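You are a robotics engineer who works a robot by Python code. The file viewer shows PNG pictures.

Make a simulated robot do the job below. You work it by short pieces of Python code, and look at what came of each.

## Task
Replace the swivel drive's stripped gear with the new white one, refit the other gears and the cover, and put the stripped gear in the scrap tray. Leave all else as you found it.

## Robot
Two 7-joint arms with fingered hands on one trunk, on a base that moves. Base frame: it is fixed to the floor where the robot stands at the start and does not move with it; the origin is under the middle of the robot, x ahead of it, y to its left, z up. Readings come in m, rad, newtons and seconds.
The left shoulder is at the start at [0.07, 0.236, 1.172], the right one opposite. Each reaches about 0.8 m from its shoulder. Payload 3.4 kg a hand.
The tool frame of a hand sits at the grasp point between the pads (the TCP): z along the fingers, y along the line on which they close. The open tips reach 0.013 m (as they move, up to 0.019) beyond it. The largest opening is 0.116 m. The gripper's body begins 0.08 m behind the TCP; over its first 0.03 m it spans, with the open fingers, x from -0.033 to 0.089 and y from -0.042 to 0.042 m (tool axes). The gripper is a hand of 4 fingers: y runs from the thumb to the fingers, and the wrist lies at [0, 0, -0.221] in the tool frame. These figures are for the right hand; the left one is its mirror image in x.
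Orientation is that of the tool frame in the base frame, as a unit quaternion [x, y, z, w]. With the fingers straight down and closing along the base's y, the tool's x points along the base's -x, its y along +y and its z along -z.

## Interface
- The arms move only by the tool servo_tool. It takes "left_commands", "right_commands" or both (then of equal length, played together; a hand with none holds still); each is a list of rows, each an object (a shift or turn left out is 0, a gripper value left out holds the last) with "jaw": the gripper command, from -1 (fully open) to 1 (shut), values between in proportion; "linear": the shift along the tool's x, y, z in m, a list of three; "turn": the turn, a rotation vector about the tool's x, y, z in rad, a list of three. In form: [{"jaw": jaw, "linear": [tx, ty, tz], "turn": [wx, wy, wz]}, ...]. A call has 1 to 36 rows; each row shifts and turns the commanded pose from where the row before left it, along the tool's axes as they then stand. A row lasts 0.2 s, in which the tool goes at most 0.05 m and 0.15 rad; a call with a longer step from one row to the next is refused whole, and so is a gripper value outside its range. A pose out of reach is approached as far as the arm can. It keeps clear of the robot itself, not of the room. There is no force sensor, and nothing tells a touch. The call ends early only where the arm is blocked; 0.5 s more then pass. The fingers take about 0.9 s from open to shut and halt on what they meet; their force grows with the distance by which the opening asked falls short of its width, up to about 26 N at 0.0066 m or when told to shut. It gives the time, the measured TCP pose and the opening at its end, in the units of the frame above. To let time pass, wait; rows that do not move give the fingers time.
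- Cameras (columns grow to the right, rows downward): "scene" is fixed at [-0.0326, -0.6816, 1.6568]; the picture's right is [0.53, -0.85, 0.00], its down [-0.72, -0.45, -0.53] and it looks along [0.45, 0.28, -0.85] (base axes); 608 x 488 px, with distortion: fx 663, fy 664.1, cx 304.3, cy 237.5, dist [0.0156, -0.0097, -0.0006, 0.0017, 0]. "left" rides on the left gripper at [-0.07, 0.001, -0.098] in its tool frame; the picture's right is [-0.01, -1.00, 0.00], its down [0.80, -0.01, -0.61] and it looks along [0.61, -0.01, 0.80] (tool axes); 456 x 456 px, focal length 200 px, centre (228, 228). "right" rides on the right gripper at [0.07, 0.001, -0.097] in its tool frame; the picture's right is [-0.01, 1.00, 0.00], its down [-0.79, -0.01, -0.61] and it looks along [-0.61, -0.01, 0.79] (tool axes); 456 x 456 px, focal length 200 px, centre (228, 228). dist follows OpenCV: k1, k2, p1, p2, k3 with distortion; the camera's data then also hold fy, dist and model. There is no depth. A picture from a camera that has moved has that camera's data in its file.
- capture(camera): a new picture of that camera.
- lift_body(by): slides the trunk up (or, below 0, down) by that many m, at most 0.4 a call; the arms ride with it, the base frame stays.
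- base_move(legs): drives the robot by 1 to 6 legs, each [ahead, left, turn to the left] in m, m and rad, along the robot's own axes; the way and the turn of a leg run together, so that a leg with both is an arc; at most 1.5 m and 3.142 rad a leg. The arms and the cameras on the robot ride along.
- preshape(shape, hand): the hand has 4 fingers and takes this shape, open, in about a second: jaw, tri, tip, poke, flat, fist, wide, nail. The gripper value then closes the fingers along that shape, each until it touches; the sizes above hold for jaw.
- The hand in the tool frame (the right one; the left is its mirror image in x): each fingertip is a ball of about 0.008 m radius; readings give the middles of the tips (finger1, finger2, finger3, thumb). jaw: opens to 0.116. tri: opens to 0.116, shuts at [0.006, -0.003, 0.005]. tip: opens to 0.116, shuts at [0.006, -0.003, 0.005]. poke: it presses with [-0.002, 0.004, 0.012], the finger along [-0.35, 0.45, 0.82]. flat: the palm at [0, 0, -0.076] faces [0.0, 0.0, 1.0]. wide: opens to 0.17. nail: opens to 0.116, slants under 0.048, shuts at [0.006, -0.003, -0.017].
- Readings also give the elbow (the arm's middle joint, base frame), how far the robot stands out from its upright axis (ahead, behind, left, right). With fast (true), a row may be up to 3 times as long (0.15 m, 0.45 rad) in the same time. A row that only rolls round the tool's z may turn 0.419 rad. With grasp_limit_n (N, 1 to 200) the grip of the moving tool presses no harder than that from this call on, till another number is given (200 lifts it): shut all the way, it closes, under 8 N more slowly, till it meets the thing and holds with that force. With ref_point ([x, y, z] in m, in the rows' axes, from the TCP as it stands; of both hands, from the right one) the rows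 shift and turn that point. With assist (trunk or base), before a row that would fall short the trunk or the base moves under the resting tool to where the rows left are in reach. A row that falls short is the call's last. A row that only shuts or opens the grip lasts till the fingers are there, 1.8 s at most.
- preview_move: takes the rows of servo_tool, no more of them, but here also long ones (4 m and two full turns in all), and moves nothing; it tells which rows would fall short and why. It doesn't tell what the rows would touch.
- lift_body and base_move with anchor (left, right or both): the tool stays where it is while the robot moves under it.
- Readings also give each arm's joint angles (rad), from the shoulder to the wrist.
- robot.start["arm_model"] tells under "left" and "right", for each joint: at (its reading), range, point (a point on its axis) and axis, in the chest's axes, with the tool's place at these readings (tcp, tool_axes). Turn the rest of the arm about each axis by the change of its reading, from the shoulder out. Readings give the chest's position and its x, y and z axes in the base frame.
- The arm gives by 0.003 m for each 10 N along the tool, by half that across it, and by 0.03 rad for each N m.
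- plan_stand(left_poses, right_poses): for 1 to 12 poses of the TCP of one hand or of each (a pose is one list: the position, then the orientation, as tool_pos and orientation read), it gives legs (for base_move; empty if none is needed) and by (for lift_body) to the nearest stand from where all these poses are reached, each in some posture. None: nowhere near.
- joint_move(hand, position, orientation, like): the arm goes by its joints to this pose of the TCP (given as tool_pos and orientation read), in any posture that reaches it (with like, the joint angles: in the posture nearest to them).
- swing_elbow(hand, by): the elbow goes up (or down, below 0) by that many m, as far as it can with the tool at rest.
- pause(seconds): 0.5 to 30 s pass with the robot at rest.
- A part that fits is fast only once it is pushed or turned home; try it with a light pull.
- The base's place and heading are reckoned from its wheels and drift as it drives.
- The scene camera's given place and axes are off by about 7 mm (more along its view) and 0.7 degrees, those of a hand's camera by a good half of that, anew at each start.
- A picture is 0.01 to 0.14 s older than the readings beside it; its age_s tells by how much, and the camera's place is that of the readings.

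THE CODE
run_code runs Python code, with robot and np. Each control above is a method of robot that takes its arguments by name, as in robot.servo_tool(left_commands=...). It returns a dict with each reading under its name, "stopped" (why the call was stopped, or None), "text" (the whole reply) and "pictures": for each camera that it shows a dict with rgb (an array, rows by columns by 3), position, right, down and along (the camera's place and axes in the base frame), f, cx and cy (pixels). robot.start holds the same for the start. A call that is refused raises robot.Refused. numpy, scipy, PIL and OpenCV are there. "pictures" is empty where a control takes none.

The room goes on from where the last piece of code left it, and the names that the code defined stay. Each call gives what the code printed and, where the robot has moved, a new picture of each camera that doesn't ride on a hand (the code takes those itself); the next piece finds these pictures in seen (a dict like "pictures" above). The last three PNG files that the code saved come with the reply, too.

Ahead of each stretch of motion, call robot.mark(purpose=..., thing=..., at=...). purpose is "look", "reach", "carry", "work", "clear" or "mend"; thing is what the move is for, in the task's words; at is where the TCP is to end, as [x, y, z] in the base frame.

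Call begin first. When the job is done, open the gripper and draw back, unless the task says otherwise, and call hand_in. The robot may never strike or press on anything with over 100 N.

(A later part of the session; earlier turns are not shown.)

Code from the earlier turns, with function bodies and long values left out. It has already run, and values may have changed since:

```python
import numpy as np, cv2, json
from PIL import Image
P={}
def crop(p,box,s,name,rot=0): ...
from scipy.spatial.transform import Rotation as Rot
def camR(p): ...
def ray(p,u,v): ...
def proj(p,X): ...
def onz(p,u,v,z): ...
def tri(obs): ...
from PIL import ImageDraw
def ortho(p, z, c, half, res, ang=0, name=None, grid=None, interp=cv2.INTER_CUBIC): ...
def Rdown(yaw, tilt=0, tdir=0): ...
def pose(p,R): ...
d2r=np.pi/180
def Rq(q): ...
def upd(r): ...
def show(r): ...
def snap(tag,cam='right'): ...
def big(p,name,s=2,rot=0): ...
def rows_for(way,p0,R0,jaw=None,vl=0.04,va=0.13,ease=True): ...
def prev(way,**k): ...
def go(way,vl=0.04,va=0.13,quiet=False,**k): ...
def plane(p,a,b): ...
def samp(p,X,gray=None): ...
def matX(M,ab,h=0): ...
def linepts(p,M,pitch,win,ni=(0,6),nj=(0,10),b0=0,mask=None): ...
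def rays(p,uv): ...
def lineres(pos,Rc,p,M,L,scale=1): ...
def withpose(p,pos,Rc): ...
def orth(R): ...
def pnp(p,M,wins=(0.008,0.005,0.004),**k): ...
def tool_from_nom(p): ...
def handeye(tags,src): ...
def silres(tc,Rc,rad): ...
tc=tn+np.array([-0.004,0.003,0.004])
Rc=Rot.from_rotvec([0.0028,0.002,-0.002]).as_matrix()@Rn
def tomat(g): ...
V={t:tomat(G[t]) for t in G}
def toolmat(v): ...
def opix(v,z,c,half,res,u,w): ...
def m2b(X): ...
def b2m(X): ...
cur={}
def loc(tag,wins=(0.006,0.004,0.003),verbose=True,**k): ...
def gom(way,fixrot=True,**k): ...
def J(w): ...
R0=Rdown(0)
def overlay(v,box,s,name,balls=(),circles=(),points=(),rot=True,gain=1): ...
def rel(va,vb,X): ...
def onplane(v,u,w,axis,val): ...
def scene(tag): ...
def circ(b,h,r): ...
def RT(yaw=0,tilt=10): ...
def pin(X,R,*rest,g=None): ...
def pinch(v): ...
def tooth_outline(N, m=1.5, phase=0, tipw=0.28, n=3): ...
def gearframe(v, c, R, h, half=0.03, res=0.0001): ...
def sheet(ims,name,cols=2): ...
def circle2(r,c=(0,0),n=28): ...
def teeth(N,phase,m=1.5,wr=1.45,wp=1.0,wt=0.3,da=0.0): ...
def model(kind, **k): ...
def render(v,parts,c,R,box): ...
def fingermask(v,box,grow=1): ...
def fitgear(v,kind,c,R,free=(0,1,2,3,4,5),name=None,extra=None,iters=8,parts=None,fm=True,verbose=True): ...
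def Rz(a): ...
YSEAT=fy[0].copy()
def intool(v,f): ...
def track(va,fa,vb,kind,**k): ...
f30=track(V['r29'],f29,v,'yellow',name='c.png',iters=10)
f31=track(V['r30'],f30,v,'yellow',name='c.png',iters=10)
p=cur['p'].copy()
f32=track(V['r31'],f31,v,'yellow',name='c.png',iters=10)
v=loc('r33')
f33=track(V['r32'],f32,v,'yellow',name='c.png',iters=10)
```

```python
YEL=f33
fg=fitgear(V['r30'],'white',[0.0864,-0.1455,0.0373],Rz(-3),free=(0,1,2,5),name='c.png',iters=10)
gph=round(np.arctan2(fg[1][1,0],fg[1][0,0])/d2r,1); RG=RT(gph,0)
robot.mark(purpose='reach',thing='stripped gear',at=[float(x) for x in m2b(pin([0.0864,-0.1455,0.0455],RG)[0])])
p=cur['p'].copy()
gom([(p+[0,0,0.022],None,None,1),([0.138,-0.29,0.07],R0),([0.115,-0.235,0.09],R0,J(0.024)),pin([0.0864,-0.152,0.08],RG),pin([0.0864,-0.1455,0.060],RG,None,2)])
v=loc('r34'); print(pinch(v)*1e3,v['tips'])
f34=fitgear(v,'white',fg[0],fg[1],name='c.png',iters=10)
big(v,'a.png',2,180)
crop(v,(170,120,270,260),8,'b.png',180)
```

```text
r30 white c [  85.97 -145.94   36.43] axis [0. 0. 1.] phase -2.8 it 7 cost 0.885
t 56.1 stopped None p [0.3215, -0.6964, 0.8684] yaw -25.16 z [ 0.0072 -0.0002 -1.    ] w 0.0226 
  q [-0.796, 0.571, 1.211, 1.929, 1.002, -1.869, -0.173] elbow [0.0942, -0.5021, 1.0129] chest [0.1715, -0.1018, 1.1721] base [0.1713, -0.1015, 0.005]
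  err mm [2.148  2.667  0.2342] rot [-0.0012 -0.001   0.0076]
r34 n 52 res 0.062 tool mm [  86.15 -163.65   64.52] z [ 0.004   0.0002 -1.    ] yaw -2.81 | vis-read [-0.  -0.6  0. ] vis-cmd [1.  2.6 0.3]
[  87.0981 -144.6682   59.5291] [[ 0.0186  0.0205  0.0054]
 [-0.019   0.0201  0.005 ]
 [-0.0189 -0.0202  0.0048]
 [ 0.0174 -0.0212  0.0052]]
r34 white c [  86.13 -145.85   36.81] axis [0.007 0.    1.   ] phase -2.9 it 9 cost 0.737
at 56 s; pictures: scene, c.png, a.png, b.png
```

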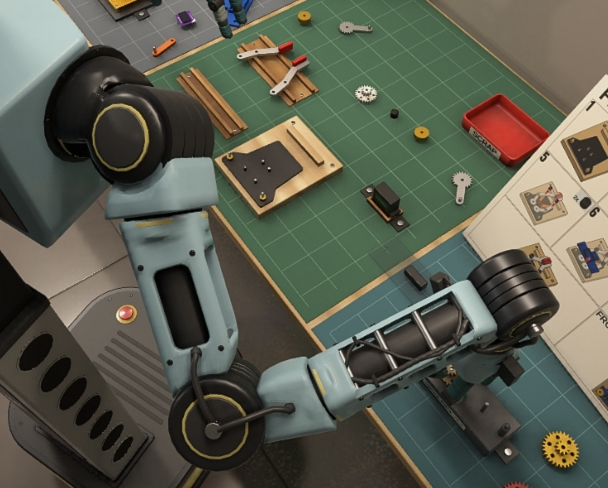

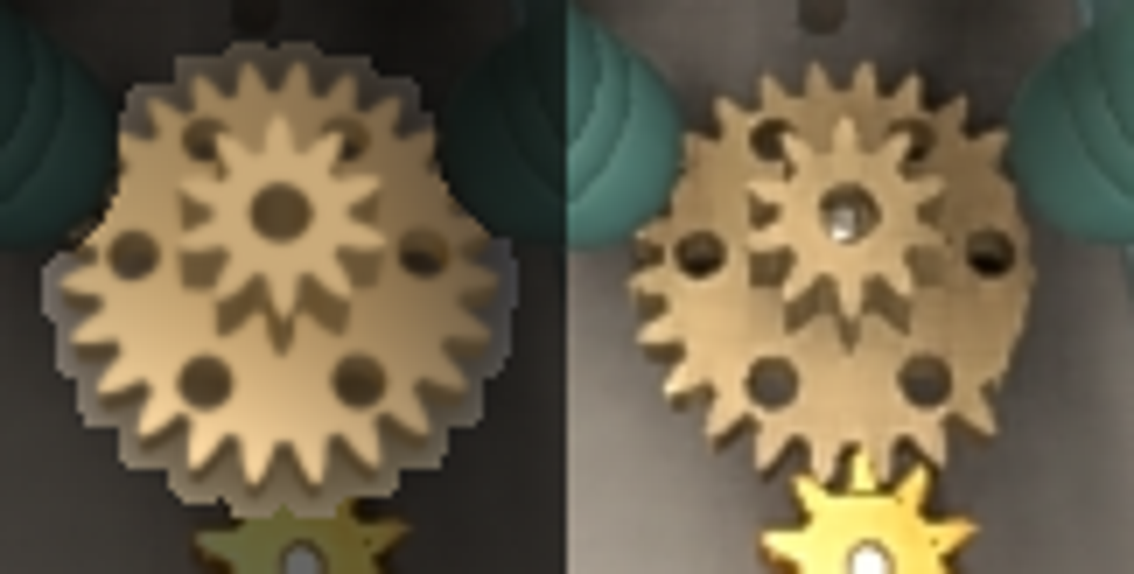

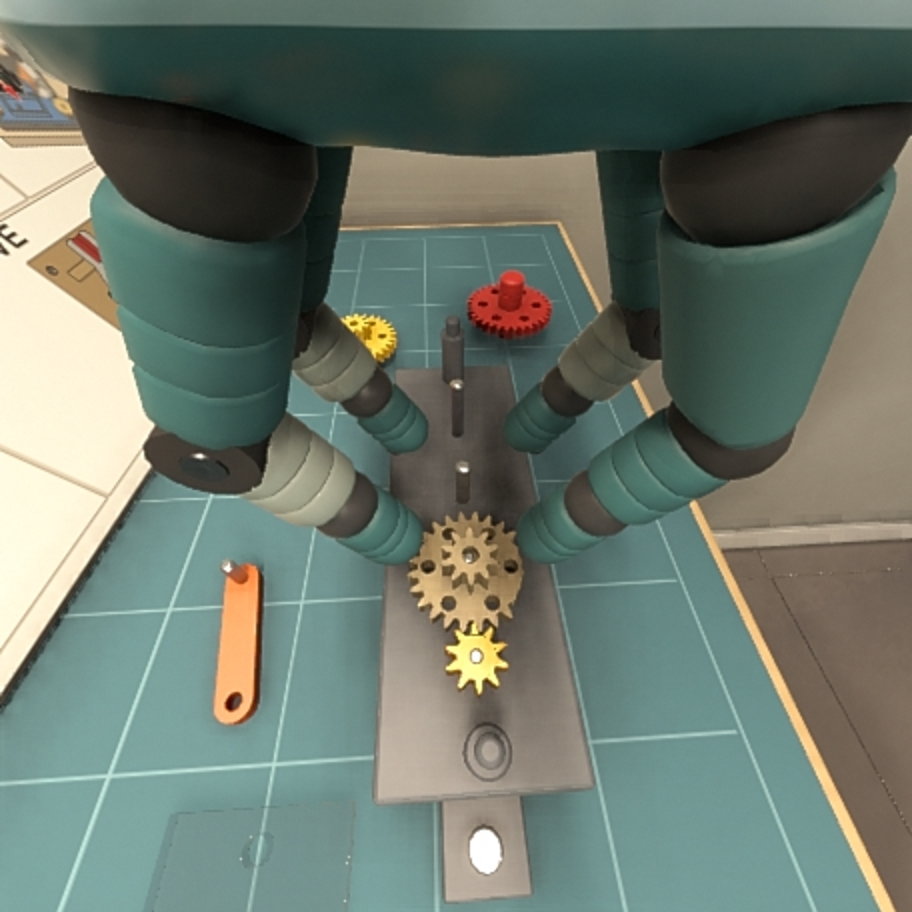

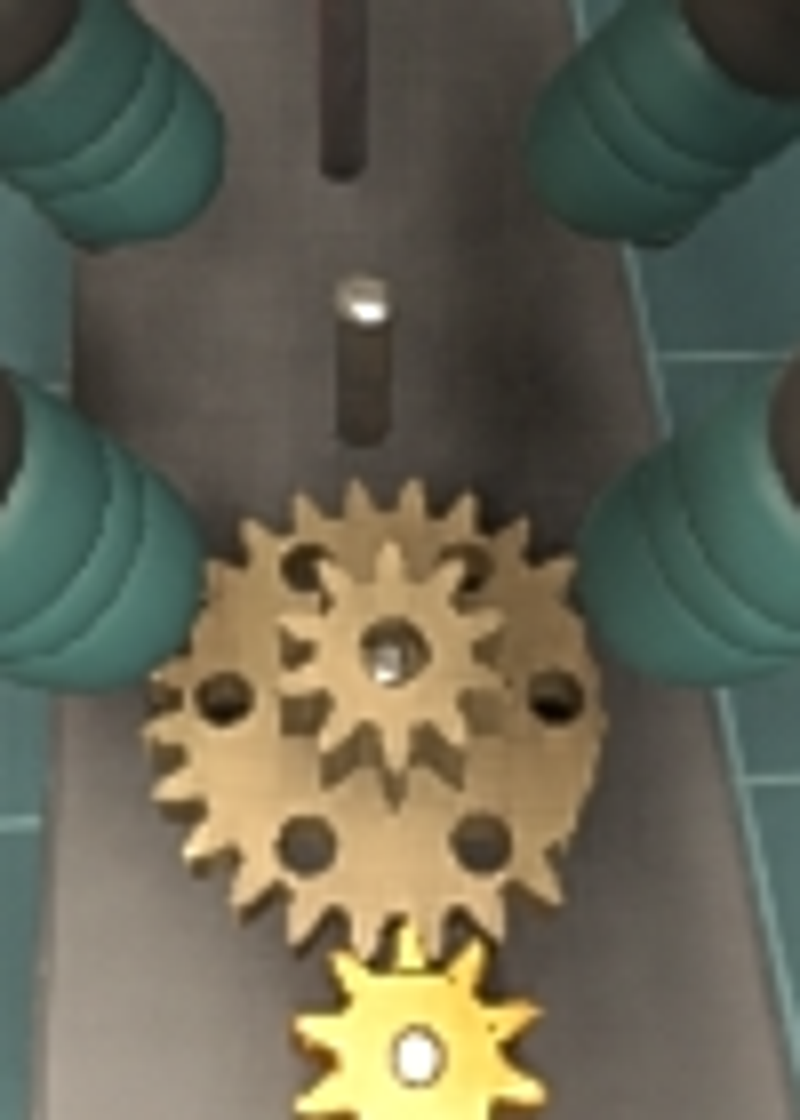

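```python
v=V['r34']
print('ypin top',onplane(v,224.5,222.75,1,-0.1745)*1e3,'base',onplane(v,224.75,260-448/8,1,-0.1745+0.002)*1e3)
crop(v,(205,195,250,305),11,'a.png',180)
s7=scene('s7'); crop(s7,(440,370,520,450),11,'b.png')
for hp in (0.008,0.0085,0.009,0.0095,0.010):
    f=fitgear(V['r24'],'yellow',YSEAT,Rz(3.8),free=(0,1,2,5),parts=model('yellow',hp=hp),iters=5,verbose=False); print('y hp',hp,f[0]*1e3,f[2])
for th in (0.004,0.005,0.006):
    f=fitgear(V['r24'],'yellow',YSEAT,Rz(3.8),free=(0,1,2,5),parts=model('yellow',th=th),iters=5,verbose=False); print('y th',th,f[0]*1e3,f[2])
for hp in (0.008,0.0085,0.009,0.0095,0.010):
    f=fitgear(V['r25'],'white',f34[0],f34[1],free=(0,1,2,5),parts=model('white',hp=hp),iters=5,verbose=False); print('g hp',hp,f[0]*1e3,f[2])
```

```text
ypin top [  86.4589 -174.5      50.7148] base [  86.5125 -172.5      29.9114]
y hp 0.008 [  86.377  -174.2553   44.8412] 0.7895459721738589
y hp 0.0085 [  86.3684 -174.3756   44.5371] 0.7612002334577103
y hp 0.009 [  86.3772 -174.3915   44.3937] 0.7638470380615642
y hp 0.0095 [  86.3747 -174.3383   44.4245] 0.7879392396299073
y hp 0.01 [  86.3731 -174.3968   44.2873] 0.819864721534272
y th 0.004 [  86.3792 -174.3813   44.3998] 0.7564608844835472
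y th 0.005 [  86.3772 -174.3915   44.3937] 0.7638470380615642
y th 0.006 [  86.3736 -174.3845   44.4308] 0.7757275259479715
g hp 0.008 [  86.2525 -145.8707   37.1826] 1.1741635228217138
g hp 0.0085 [  86.2475 -145.834    37.1092] 1.1555191653793537
g hp 0.009 [  86.2282 -146.0174   36.3396] 1.1352225253154204
g hp 0.0095 [  86.2231 -145.9893   36.222 ] 1.137239284277673
g hp 0.01 [  86.2191 -146.0607   35.8249] 1.1583668045046647
at 56 s; pictures: a.png, b.png
```

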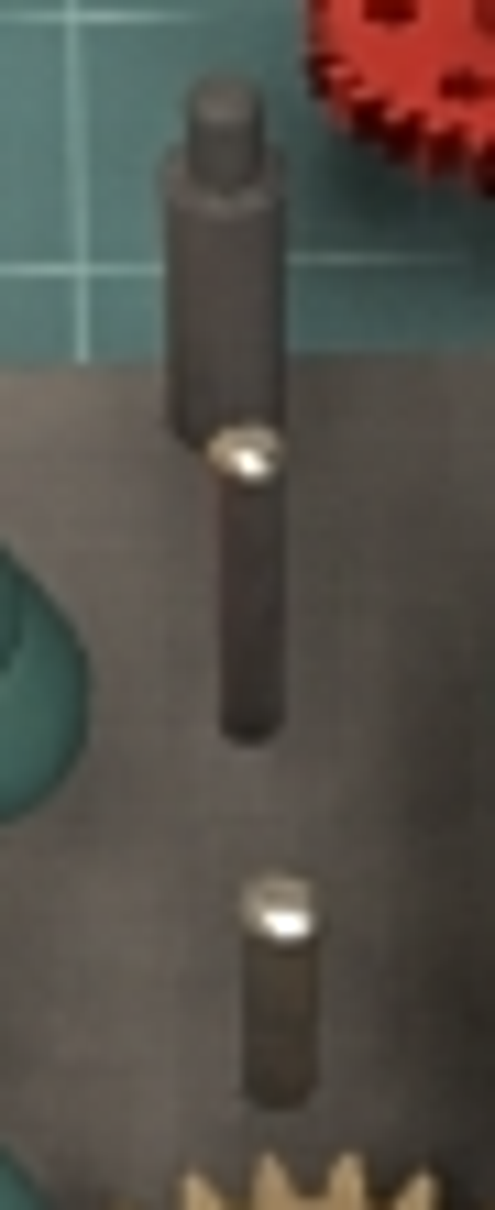

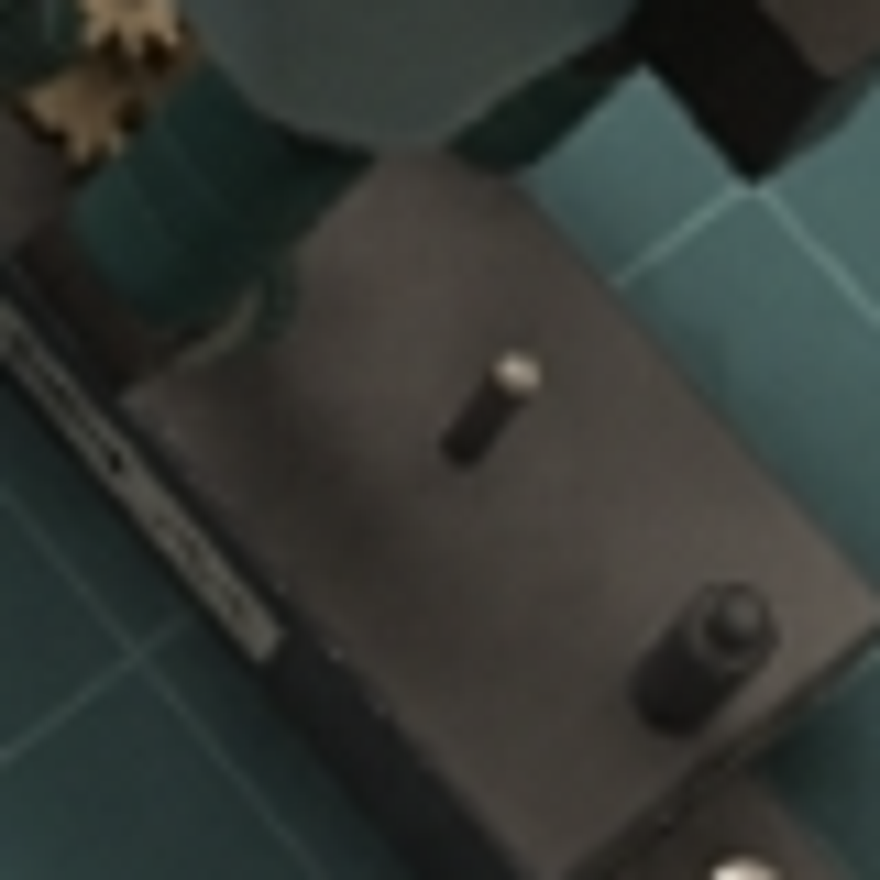

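```python
print('red pin top',tri([(V['r34'],227.55,263.6),(s7,440+516/11,370+373/11)]), 'base',tri([(V['r34'],250-250/11,305-728/11),(s7,440+460/11,370+448/11)]))
gom([pin([0.0862,-0.1457,0.0452],RG,None,3)])
v=loc('r35'); print(pinch(v)*1e3,[((v['mp']+v['mR']@t)*1e3).round(1) for t in v['tips']])
f35=fitgear(v,'white',f34[0],f34[1],iters=10)
overlay(v,(150,100,290,250),7,'a.png',balls=[(v['mp']+v['mR']@t,0.0075) for t in v['tips']])
```

```text
red pin top (array([ 0.0865, -0.2066,  0.0571]), [array([-0.1, -0.1]), array([ 0.1, -0. ])]) base (array([ 0.0864, -0.2066,  0.0293]), [array([0., 0.]), array([-0.,  0.])])
t 57.2 stopped None p [0.3199, -0.6982, 0.854] yaw -25.16 z [ 0.0078  0.0026 -1.    ] w 0.0226 
  q [-0.794, 0.553, 1.183, 1.909, 0.984, -1.833, -0.188] elbow [0.0933, -0.4987, 1.0096] chest [0.1714, -0.1018, 1.1721] base [0.1713, -0.1015, 0.005]
  err mm [1.7531 1.4822 0.1564] rot [ 0.0002 -0.0054  0.0075]
r35 n 46 res 0.052 tool mm [  84.66 -164.72   50.14] z [ 0.0038  0.0025 -1.    ] yaw -2.82 | vis-read [-0.7  0.6  0. ] vis-cmd [0.3 2.6 0.2]
[  85.6164 -145.7316   45.1923] [array([ 106.1, -147.1,   44.9]), array([ 103.8, -184.7,   45.2]), array([  63.6, -182.6,   45.2]), array([  64.4, -146.3,   44.9])]
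r35 white c [  86.18 -146.06   36.37] axis [0.004 0.005 1.   ] phase -2.8 it 9 cost 0.689
at 57 s; pictures: scene, a.png
```

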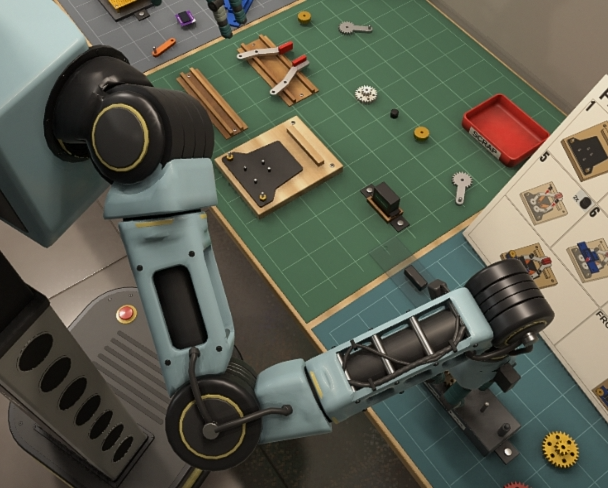

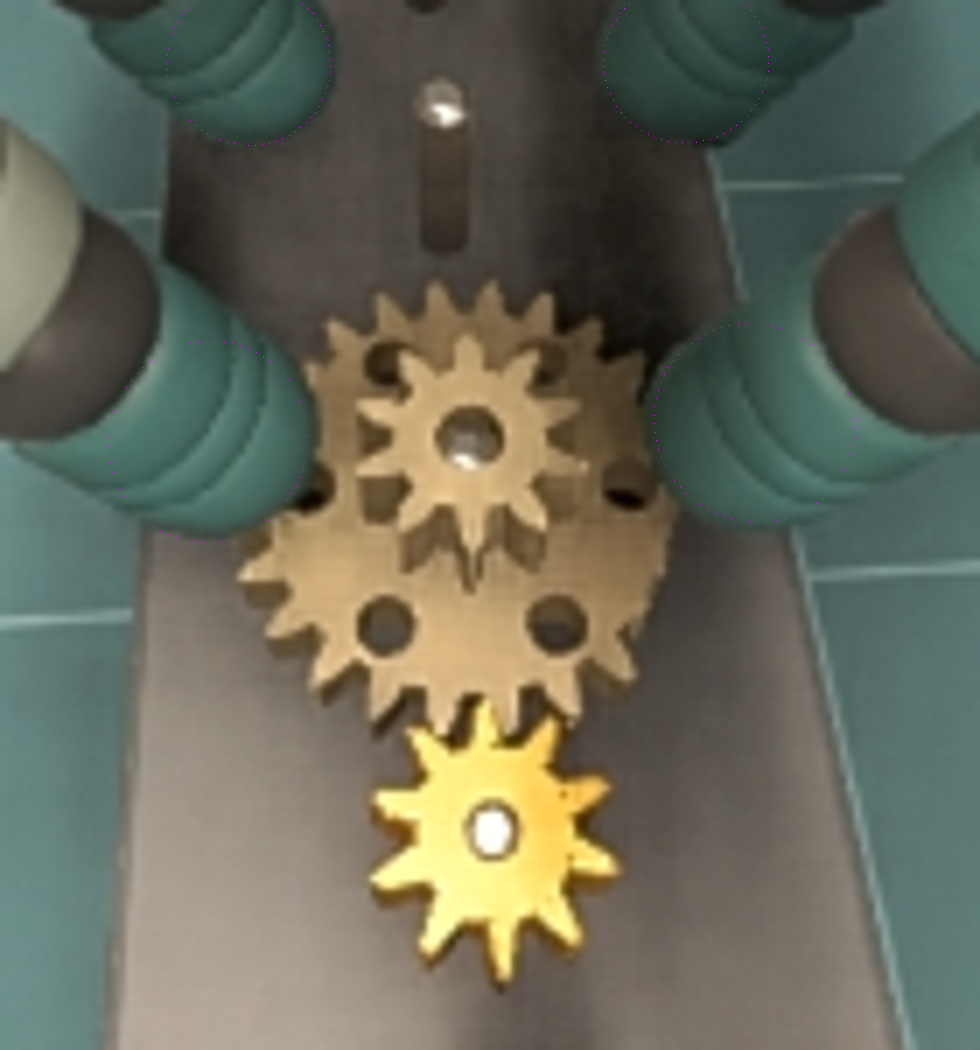

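```python
gom([pin([0.0864,-0.1457,0.0447],RG,None,1),pin([0.0864,-0.1457,0.0447],RG,J(0.008),1)],grasp_limit_n=10)
v=loc('r36'); print(pinch(v)*1e3,v['tips'],[((v['mp']+v['mR']@t)*1e3).round(1) for t in v['tips']])
f36=fitgear(v,'white',f35[0],f35[1],iters=10,name='c.png'); print(intool(v,f36))
overlay(v,(150,100,290,250),7,'a.png',balls=[(v['mp']+v['mR']@t,0.0075) for t in v['tips']])
```

```text
t 58.5 stopped None p [0.3197, -0.6981, 0.8546] yaw -25.32 z [ 0.0011 -0.0017 -1.    ] w 0.0109 
  q [-0.796, 0.56, 1.178, 1.906, 0.979, -1.834, -0.185] elbow [0.0917, -0.5037, 1.0113] chest [0.1714, -0.1014, 1.1721] base [0.1713, -0.1015, 0.005]
  err mm [0.7888 1.8529 1.1972] rot [-0.0032 -0.0031  0.0043]
r36 n 42 res 0.050 tool mm [  85.3  -165.26   50.27] z [-0.0025 -0.0045 -1.    ] yaw -2.75 | vis-read [ 0.1  0.  -0.4] vis-cmd [0.2 2.  0.8]
[  86.1967 -146.3079   45.1811] [[ 0.0197  0.0138  0.0043]
 [-0.0183  0.0062  0.0016]
 [-0.0188 -0.0075  0.0018]
 [ 0.0188 -0.013   0.0044]] [array([ 100. , -146.3,   45.8]), array([  90.6, -183.8,   48.7]), array([  76.9, -183.7,   48.6]), array([  73.2, -145.9,   45.8])]
r36 white c [  86.46 -146.07   36.76] axis [ 0.024 -0.021  0.999] phase -1.8 it 9 cost 0.725
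(array([19.29,  0.27, 13.42]), array([-0.025,  0.022, -0.999]))
at 59 s; pictures: scene, c.png, a.png
```

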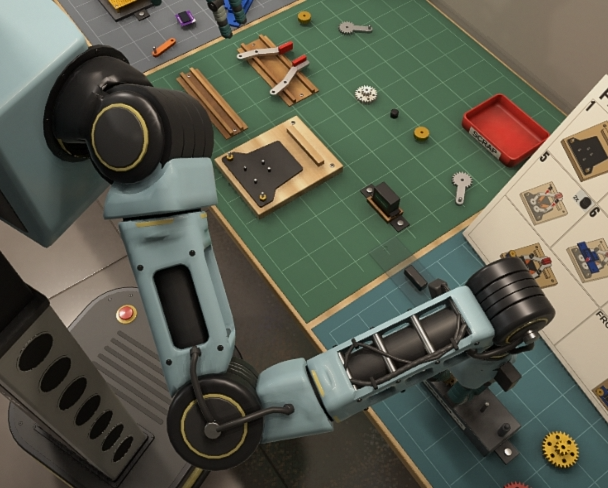

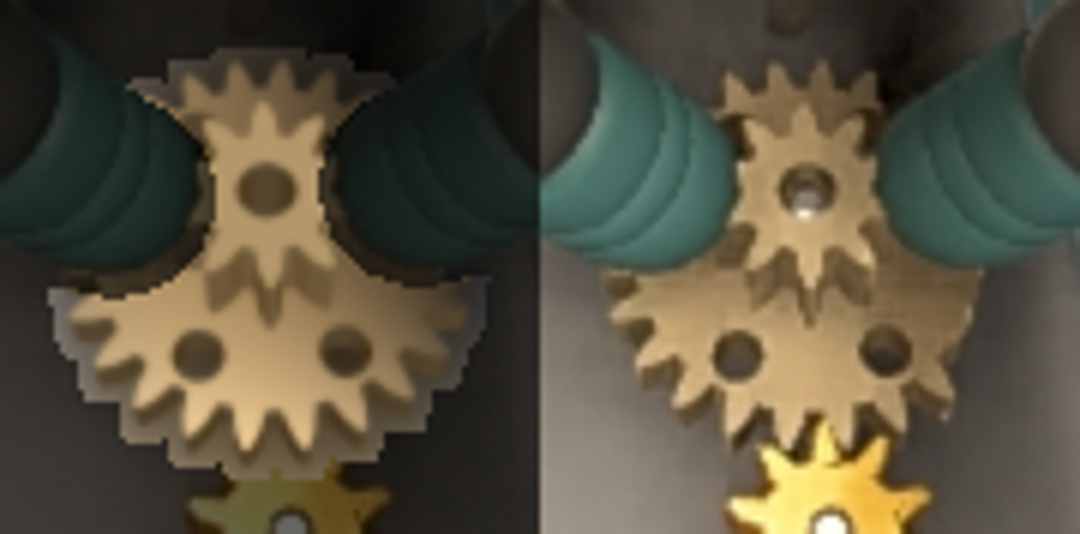

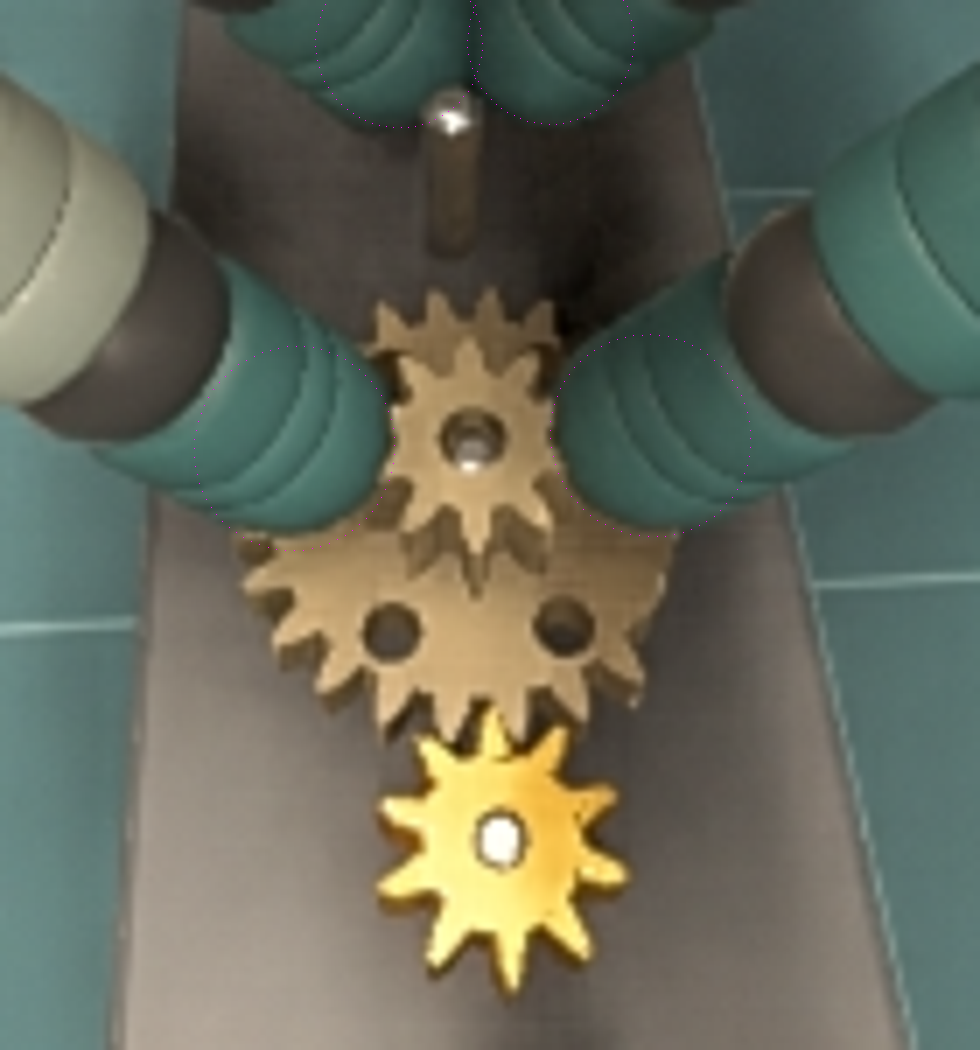

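```python
robot.mark(purpose='carry',thing='stripped gear',at=[0.775,-0.565,0.83])
p=cur['p'].copy()
gom([(p+[0,0.0005,0.009],None,None,3)])
v=loc('r37'); print(v['tips'])
f37=track(V['r36'],f36,v,'white',name='c.png',iters=10)
crop(v,(150,100,290,250),6,'a.png',180)
```

```text
t 59.8 stopped None p [0.3205, -0.6977, 0.8626] yaw -25.32 z [ 0.0011 -0.0017 -1.    ] w 0.0089 
  q [-0.796, 0.567, 1.197, 1.92, 0.99, -1.859, -0.176] elbow [0.0916, -0.5054, 1.0137] chest [0.1715, -0.1018, 1.1721] base [0.1713, -0.1015, 0.005]
  err mm [1.3967 1.7912 0.1972] rot [-0.0032 -0.0031  0.0043]
r37 n 43 res 0.074 tool mm [  85.32 -164.54   58.99] z [-0.0022 -0.0038 -1.    ] yaw -2.80 | vis-read [-0.4  0.1  0.3] vis-cmd [0.2 2.2 0.5]
[[ 0.0192  0.0098  0.0029]
 [-0.0199  0.0077  0.0024]
 [-0.0187 -0.0084  0.0019]
 [ 0.018  -0.0087  0.0036]]
r37 white c [  86.56 -145.89   39.  ] axis [0.017 0.103 0.995] phase -1.0 it 9 cost 0.771
  in tool (array([18.77,  0.37, 19.92]), array([ 0.1  ,  0.01 , -0.995]))
at 60 s; pictures: scene, c.png, a.png
```

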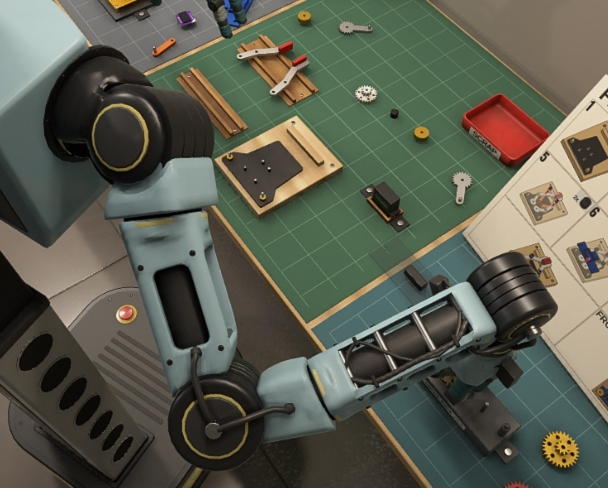

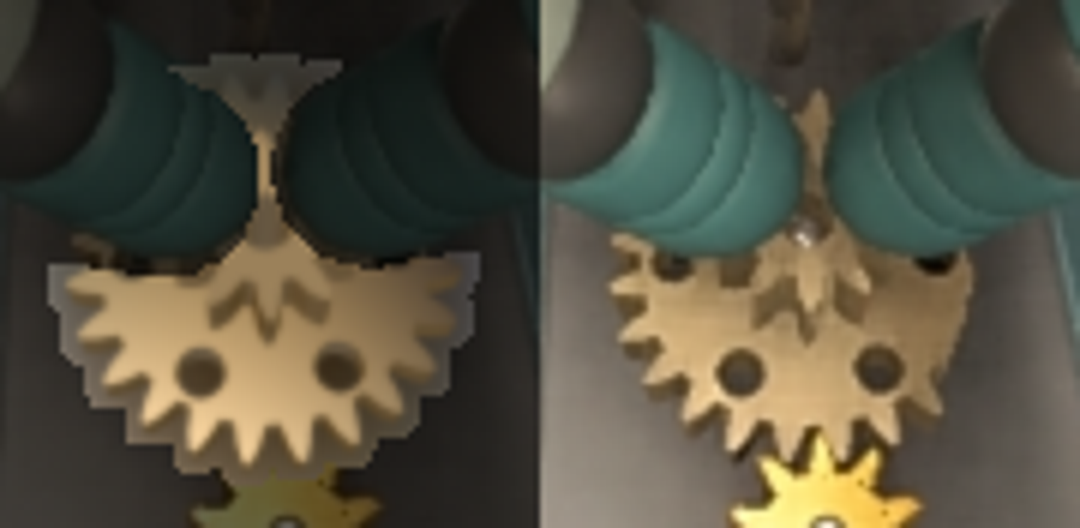

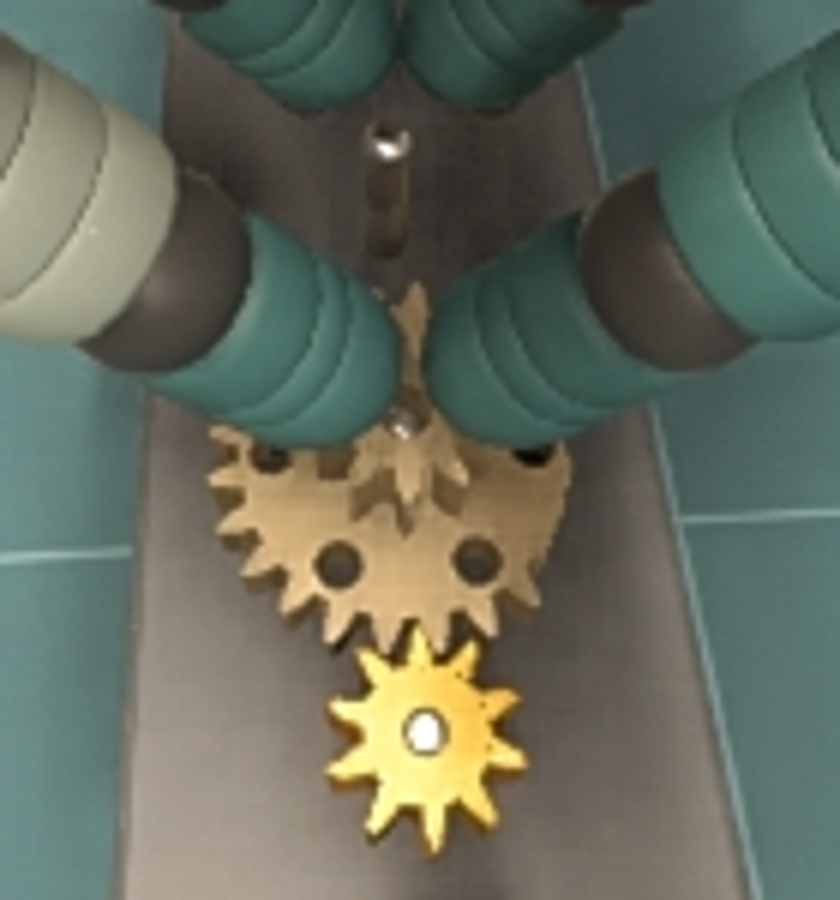

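```python
v=V['r37']
for h,ax in ((0.0368,0),(0.039,0),(0.041,0),(0.039,6)):
    f=fitgear(v,'white',[0.0862,-0.1458,h],Rot.from_rotvec([-ax*d2r,0,0]).as_matrix()@Rz(-2),iters=14)
f=fitgear(v,'white',[0.0862,-0.1458,0.0368],Rz(-2),free=(0,1,2,5),iters=14,name='c.png')
crop(V['r37'],(185,210,265,265),14,'a.png',180)
crop(P['scene'],(255,195,325,270),14,'b.png')
```

```text
r37 white c [  86.42 -146.06   37.12] axis [0.01  0.006 1.   ] phase -1.5 it 13 cost 0.691
r37 white c [  86.43 -146.05   37.16] axis [0.01  0.006 1.   ] phase -1.5 it 13 cost 0.692
r37 white c [  86.48 -146.13   36.92] axis [-0.     0.006  1.   ] phase -1.2 it 13 cost 0.688
r37 white c [  86.42 -146.04   37.14] axis [0.01  0.005 1.   ] phase -1.5 it 13 cost 0.696
r37 white c [  86.47 -146.12   36.85] axis [0. 0. 1.] phase -1.3 it 6 cost 0.692
at 60 s; pictures: c.png, a.png, b.png
```

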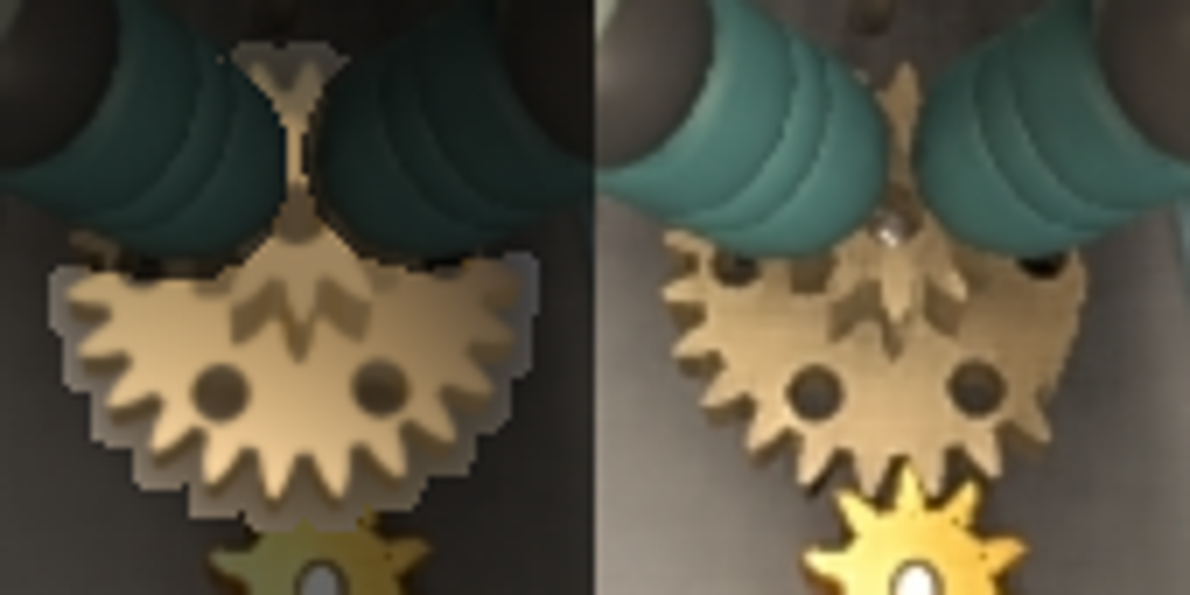

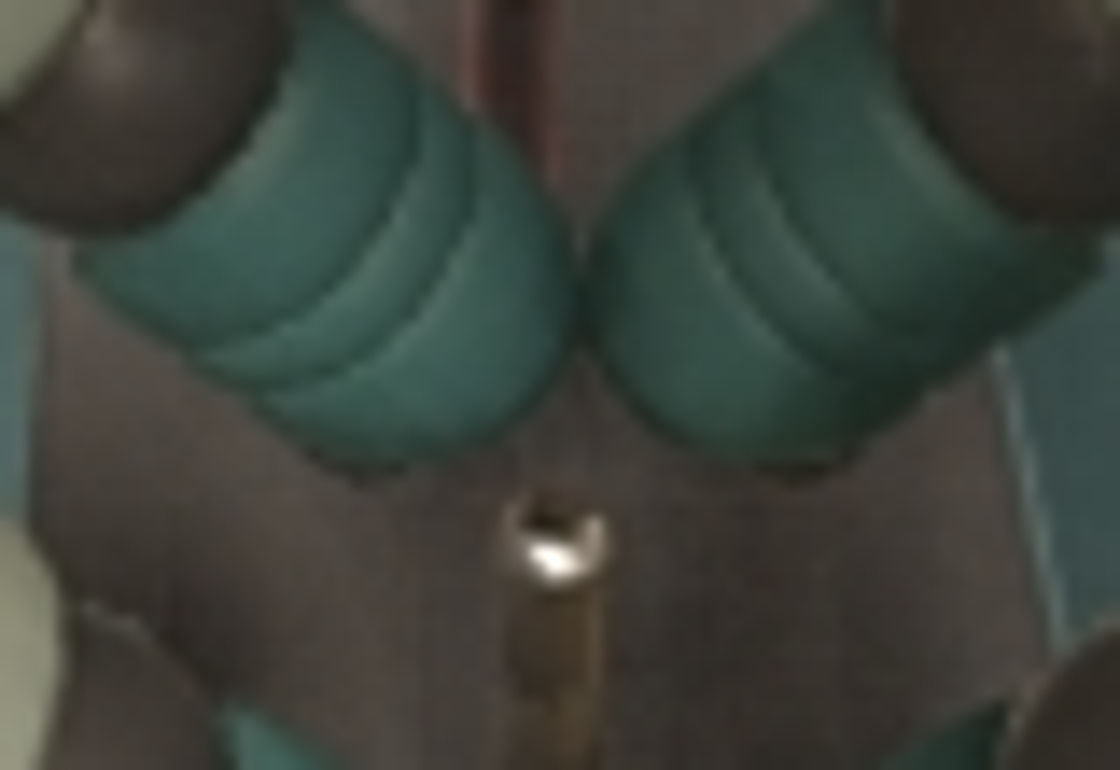

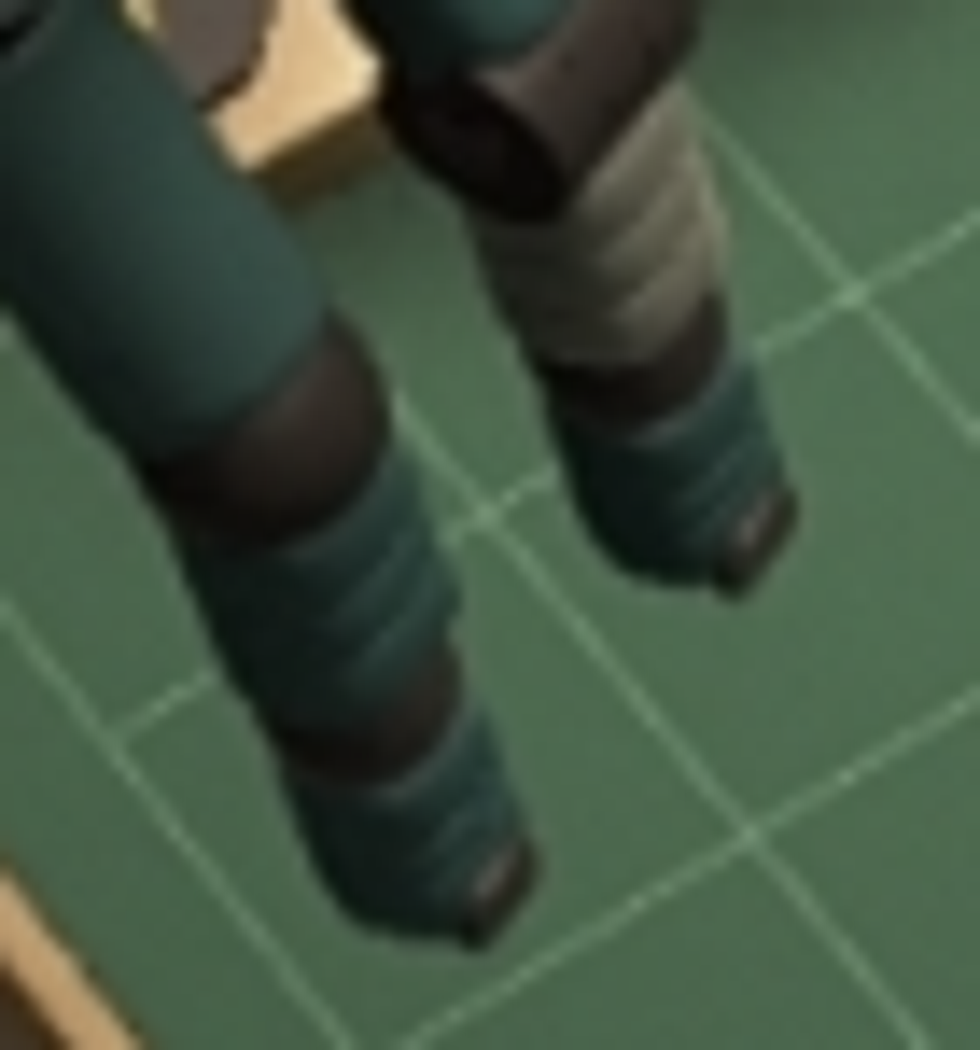

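```python
def toolray(u,w,x):
    d=Rc@np.array([(u-228)/200,(w-228)/200,1]); return tc+d*(x-tc[0])/d[0]
for w in (0.003,0.004,0.005):
    print('half width',w)
    print(' r19',(toolray(248.3,230.3,-0.0193+w)-V['r19']['tips'][1])*1e3)
    print(' r3 ',(toolray(107.5,233.5,-0.019+w)-[-0.019,-0.066,0.005])*1e3)
    print(' r37',(toolray(265-365/14,265-483/14,-0.019+w)-V['r37']['tips'][1])*1e3,(toolray(265-800/14,265-483/14,-0.019+w)-V['r37']['tips'][2])*1e3)
print('DIP r37 far',(toolray(265-110/14,265-70/14,-0.019)-V['r37']['tips'][1])*1e3)
ims=[]
for t in ['r3','r23','r24','r12','r19','r16']:
    v=V[t]; tp=v['tips'][1] if 'tips' in v else np.array([-0.019,0.066,0.005])
    c=(tp-tc)@Rc; u,w=228+200*c[0]/c[2],228+200*c[1]/c[2]
    box=(int(u)-18,int(w)-18,int(u)+26,int(w)+30)
    im=Image.fromarray(np.clip(v['rgb']*1.5,0,255).astype('u1')).crop(box).resize((44*9,48*9),Image.BICUBIC); d=ImageDraw.Draw(im)
    for rr in (0.008,):
        r_=rr*200/c[2]*9; x,y=(u-box[0])*9,(w-box[1])*9; d.ellipse([x-r_,y-r_,x+r_,y+r_],outline=(255,0,255))
    ims.append(im.rotate(180))
sheet(ims,'a.png',3)
lp=robot.capture(camera='left')['pictures']['left']; big(lp,'b.png',2,180)
```

```text
half width 0.003
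 r19 [ 3.      3.0303 10.3306]
 r3  [  3.     -10.3493   4.5096]
 r37 [3.9    2.6326 9.6755] [ 2.7    -1.9933 10.3305]
half width 0.004
 r19 [4.     2.8768 9.0471]
 r3  [ 4.     -9.3695  3.2595]
 r37 [4.9    2.5554 8.3941] [ 3.7    -1.8178  9.0472]
half width 0.005
 r19 [5.     2.7234 7.7636]
 r3  [ 5.     -8.3896  2.0094]
 r37 [5.9    2.4782 7.1127] [ 4.7    -1.6422  7.7639]
DIP r37 far [  0.9     12.2781 -14.3338]
at 60 s; pictures: a.png, b.png
```

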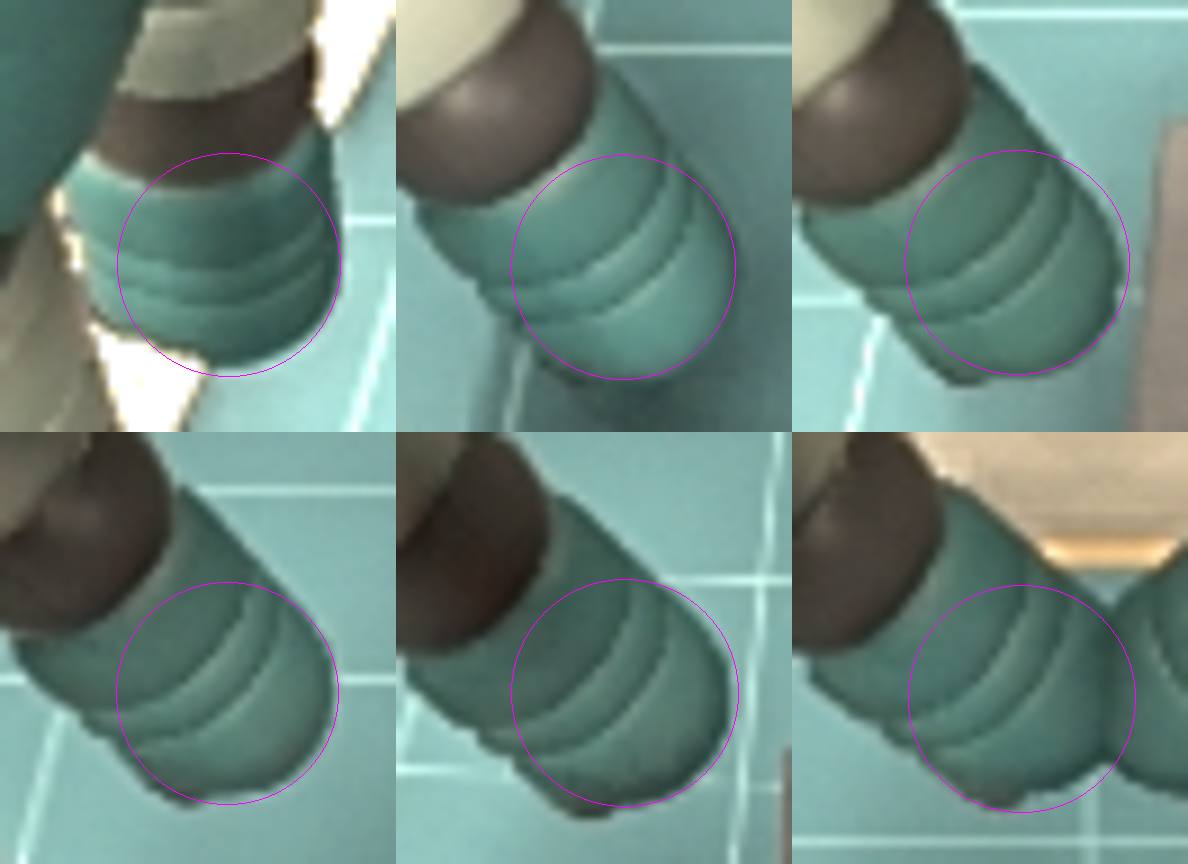

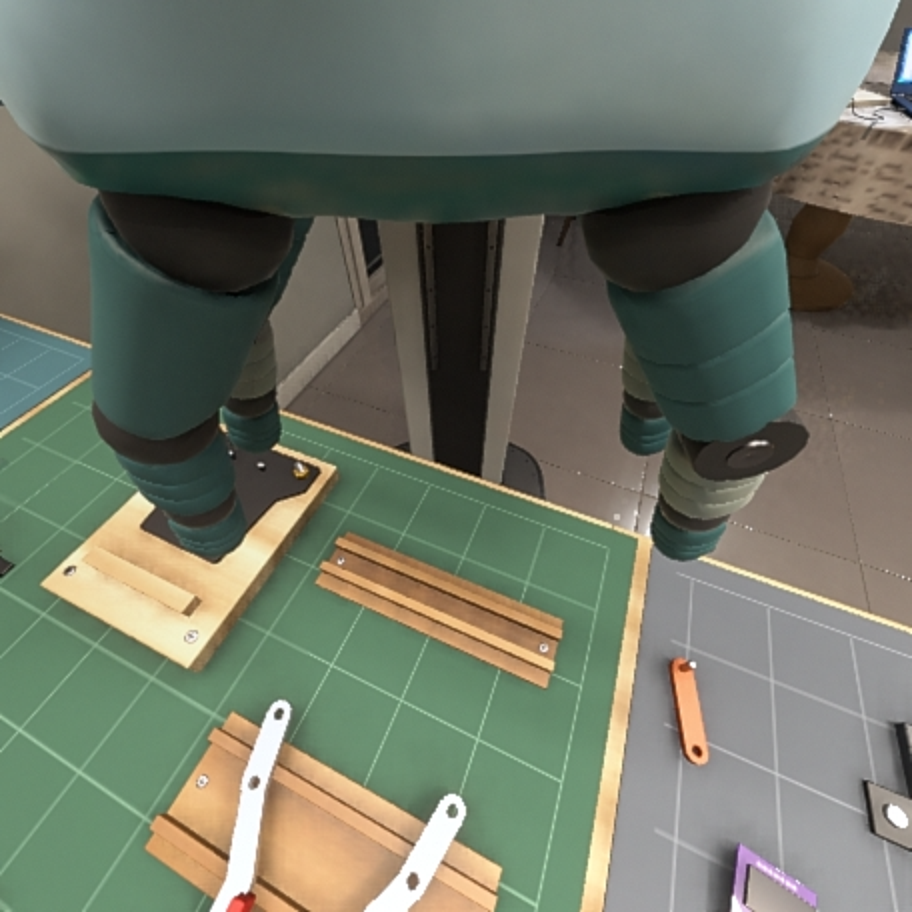

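```python
robot.mark(purpose='mend',thing='stripped gear',at=[float(x) for x in m2b(pin([0.0864,-0.1458,0.0428],RG)[0])])
RG=RT(-1.5,0)
gom([pin([0.0864,-0.1458,0.054],RG,J(0.027),1),pin([0.0864,-0.1458,0.0432],RG,None,3)])
v=loc('r38'); print(pinch(v)*1e3,v['tips'],[((v['mp']+v['mR']@t)*1e3).round(1) for t in v['tips']])
f38=fitgear(v,'white',f35[0],Rz(-1.5),iters=10); print(intool(v,f38))
overlay(v,(150,100,290,250),7,'a.png',balls=[(v['mp']+v['mR']@t,0.0075) for t in v['tips']])
```

```text
t 61.2 stopped None p [0.3215, -0.6986, 0.8504] yaw -24.34 z [ 0.004   0.0049 -1.    ] w 0.0268 
  q [-0.792, 0.56, 1.175, 1.899, 0.983, -1.827, -0.204] elbow [0.0908, -0.4997, 1.0132] chest [0.1715, -0.1017, 1.1721] base [0.1713, -0.1015, 0.005]
  err mm [ 1.9565  1.3468 -1.2103] rot [ 0.0008 -0.0025 -0.0011]
r38 n 46 res 0.043 tool mm [  86.26 -165.07   47.89] z [ 0.0002  0.0033 -1.    ] yaw -1.78 | vis-read [-0.7 -0.   1.4] vis-cmd [0.6 2.  0.2]
[  86.8555 -146.0656   42.9565] [[ 0.0193  0.0216  0.0045]
 [-0.0191  0.0222  0.0052]
 [-0.0189 -0.0203  0.0034]
 [ 0.0175 -0.021   0.0053]] [array([ 108.5, -146.4,   43.5]), array([ 107.9, -184.8,   42.6]), array([  65.4, -183.3,   44.4]), array([  65.8, -146.9,   42.7])]
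r38 white c [  86.43 -145.89   36.69] axis [0.005 0.004 1.   ] phase -0.9 it 9 cost 0.747
(array([19.14, -0.43, 11.27]), array([ 0.008,  0.005, -1.   ]))
at 61 s; pictures: scene, a.png
```

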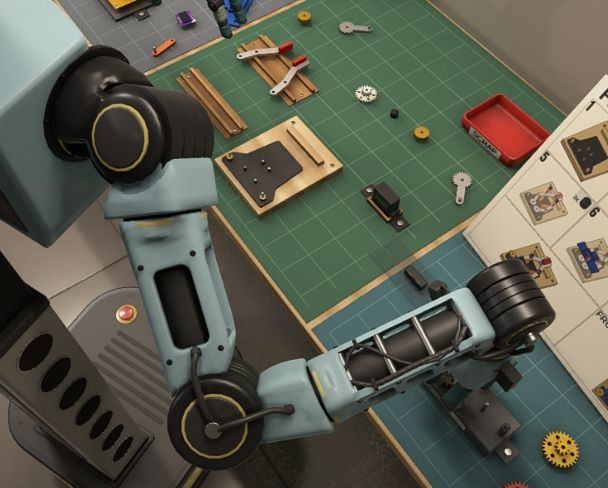

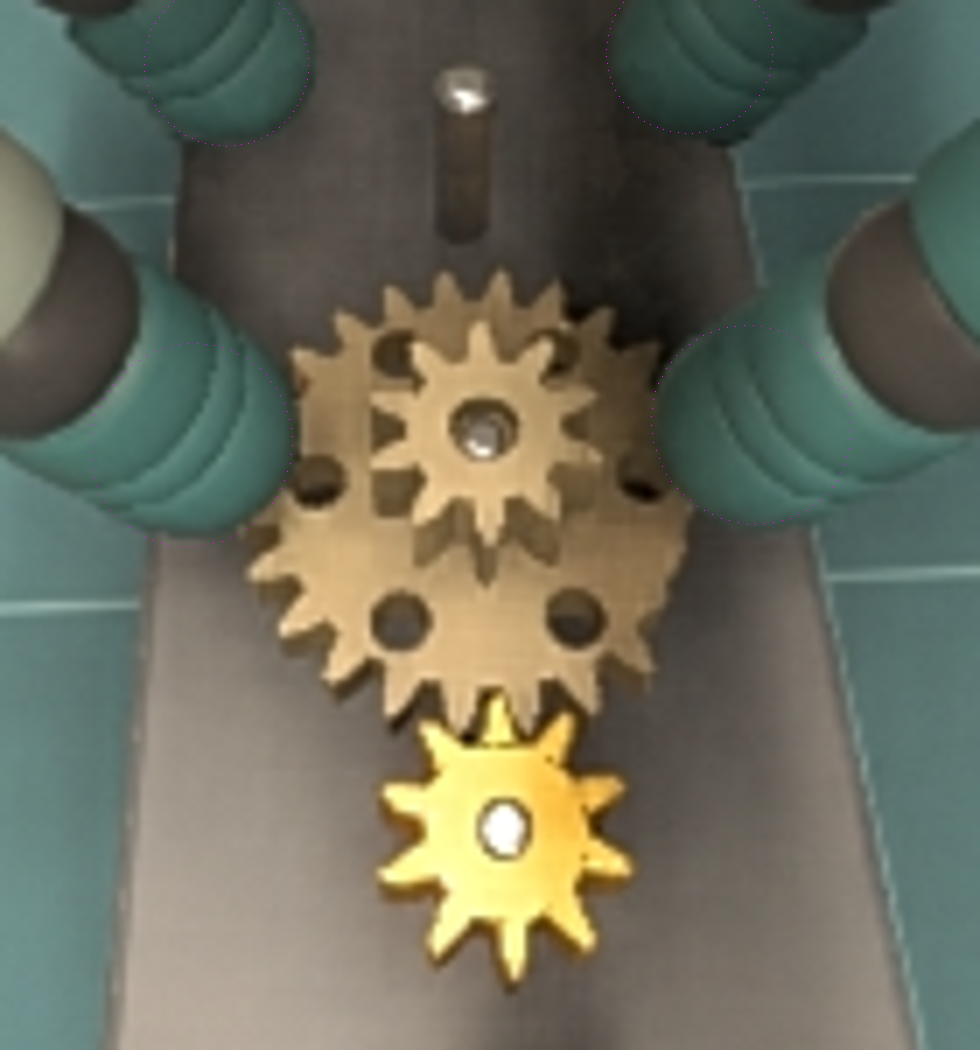

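```python
gom([pin([0.0864,-0.1456,0.0423],RG,None,1),pin([0.0864,-0.1456,0.0423],RG,J(0.010),1)],grasp_limit_n=6)
v=loc('r39'); print(pinch(v)*1e3,v['tips'],[((v['mp']+v['mR']@t)*1e3).round(1) for t in v['tips']])
f39=fitgear(v,'white',f38[0],f38[1],iters=12); print(intool(v,f39))
overlay(v,(150,100,290,250),7,'a.png',balls=[(v['mp']+v['mR']@t,0.0075) for t in v['tips']])
```

```text
t 62.3 stopped None p [0.321, -0.6973, 0.8517] yaw -23.83 z [ 0.0056  0.006  -1.    ] w 0.0149 
  q [-0.794, 0.56, 1.175, 1.901, 0.984, -1.827, -0.211] elbow [0.0908, -0.4997, 1.0132] chest [0.1715, -0.1017, 1.1721] base [0.1713, -0.1015, 0.005]
  err mm [1.605  2.0657 0.6827] rot [ 0.0049 -0.0056  0.0028]
r39 n 46 res 0.043 tool mm [  85.89 -164.42   47.94] z [-0.0007  0.0047 -1.    ] yaw -1.30 | vis-read [-0.2 -0.4  0.1] vis-cmd [0.5 2.1 0.8]
[  86.3158 -145.4063   43.0246] [[ 0.0198  0.0183  0.0055]
 [-0.0188  0.0089  0.0015]
 [-0.0194 -0.0101  0.0018]
 [ 0.0181 -0.0146  0.0037]] [array([ 104.6, -145. ,   42.5]), array([  94.4, -183.4,   46.3]), array([  75.4, -183.6,   46.1]), array([  71.7, -146. ,   44.3])]
r39 white c [  86.29 -145.94   36.67] axis [0.017 0.009 1.   ] phase -0.7 it 11 cost 0.817
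(array([18.44, -0.01, 11.35]), array([ 0.014,  0.016, -1.   ]))
at 62 s; pictures: scene, a.png
```

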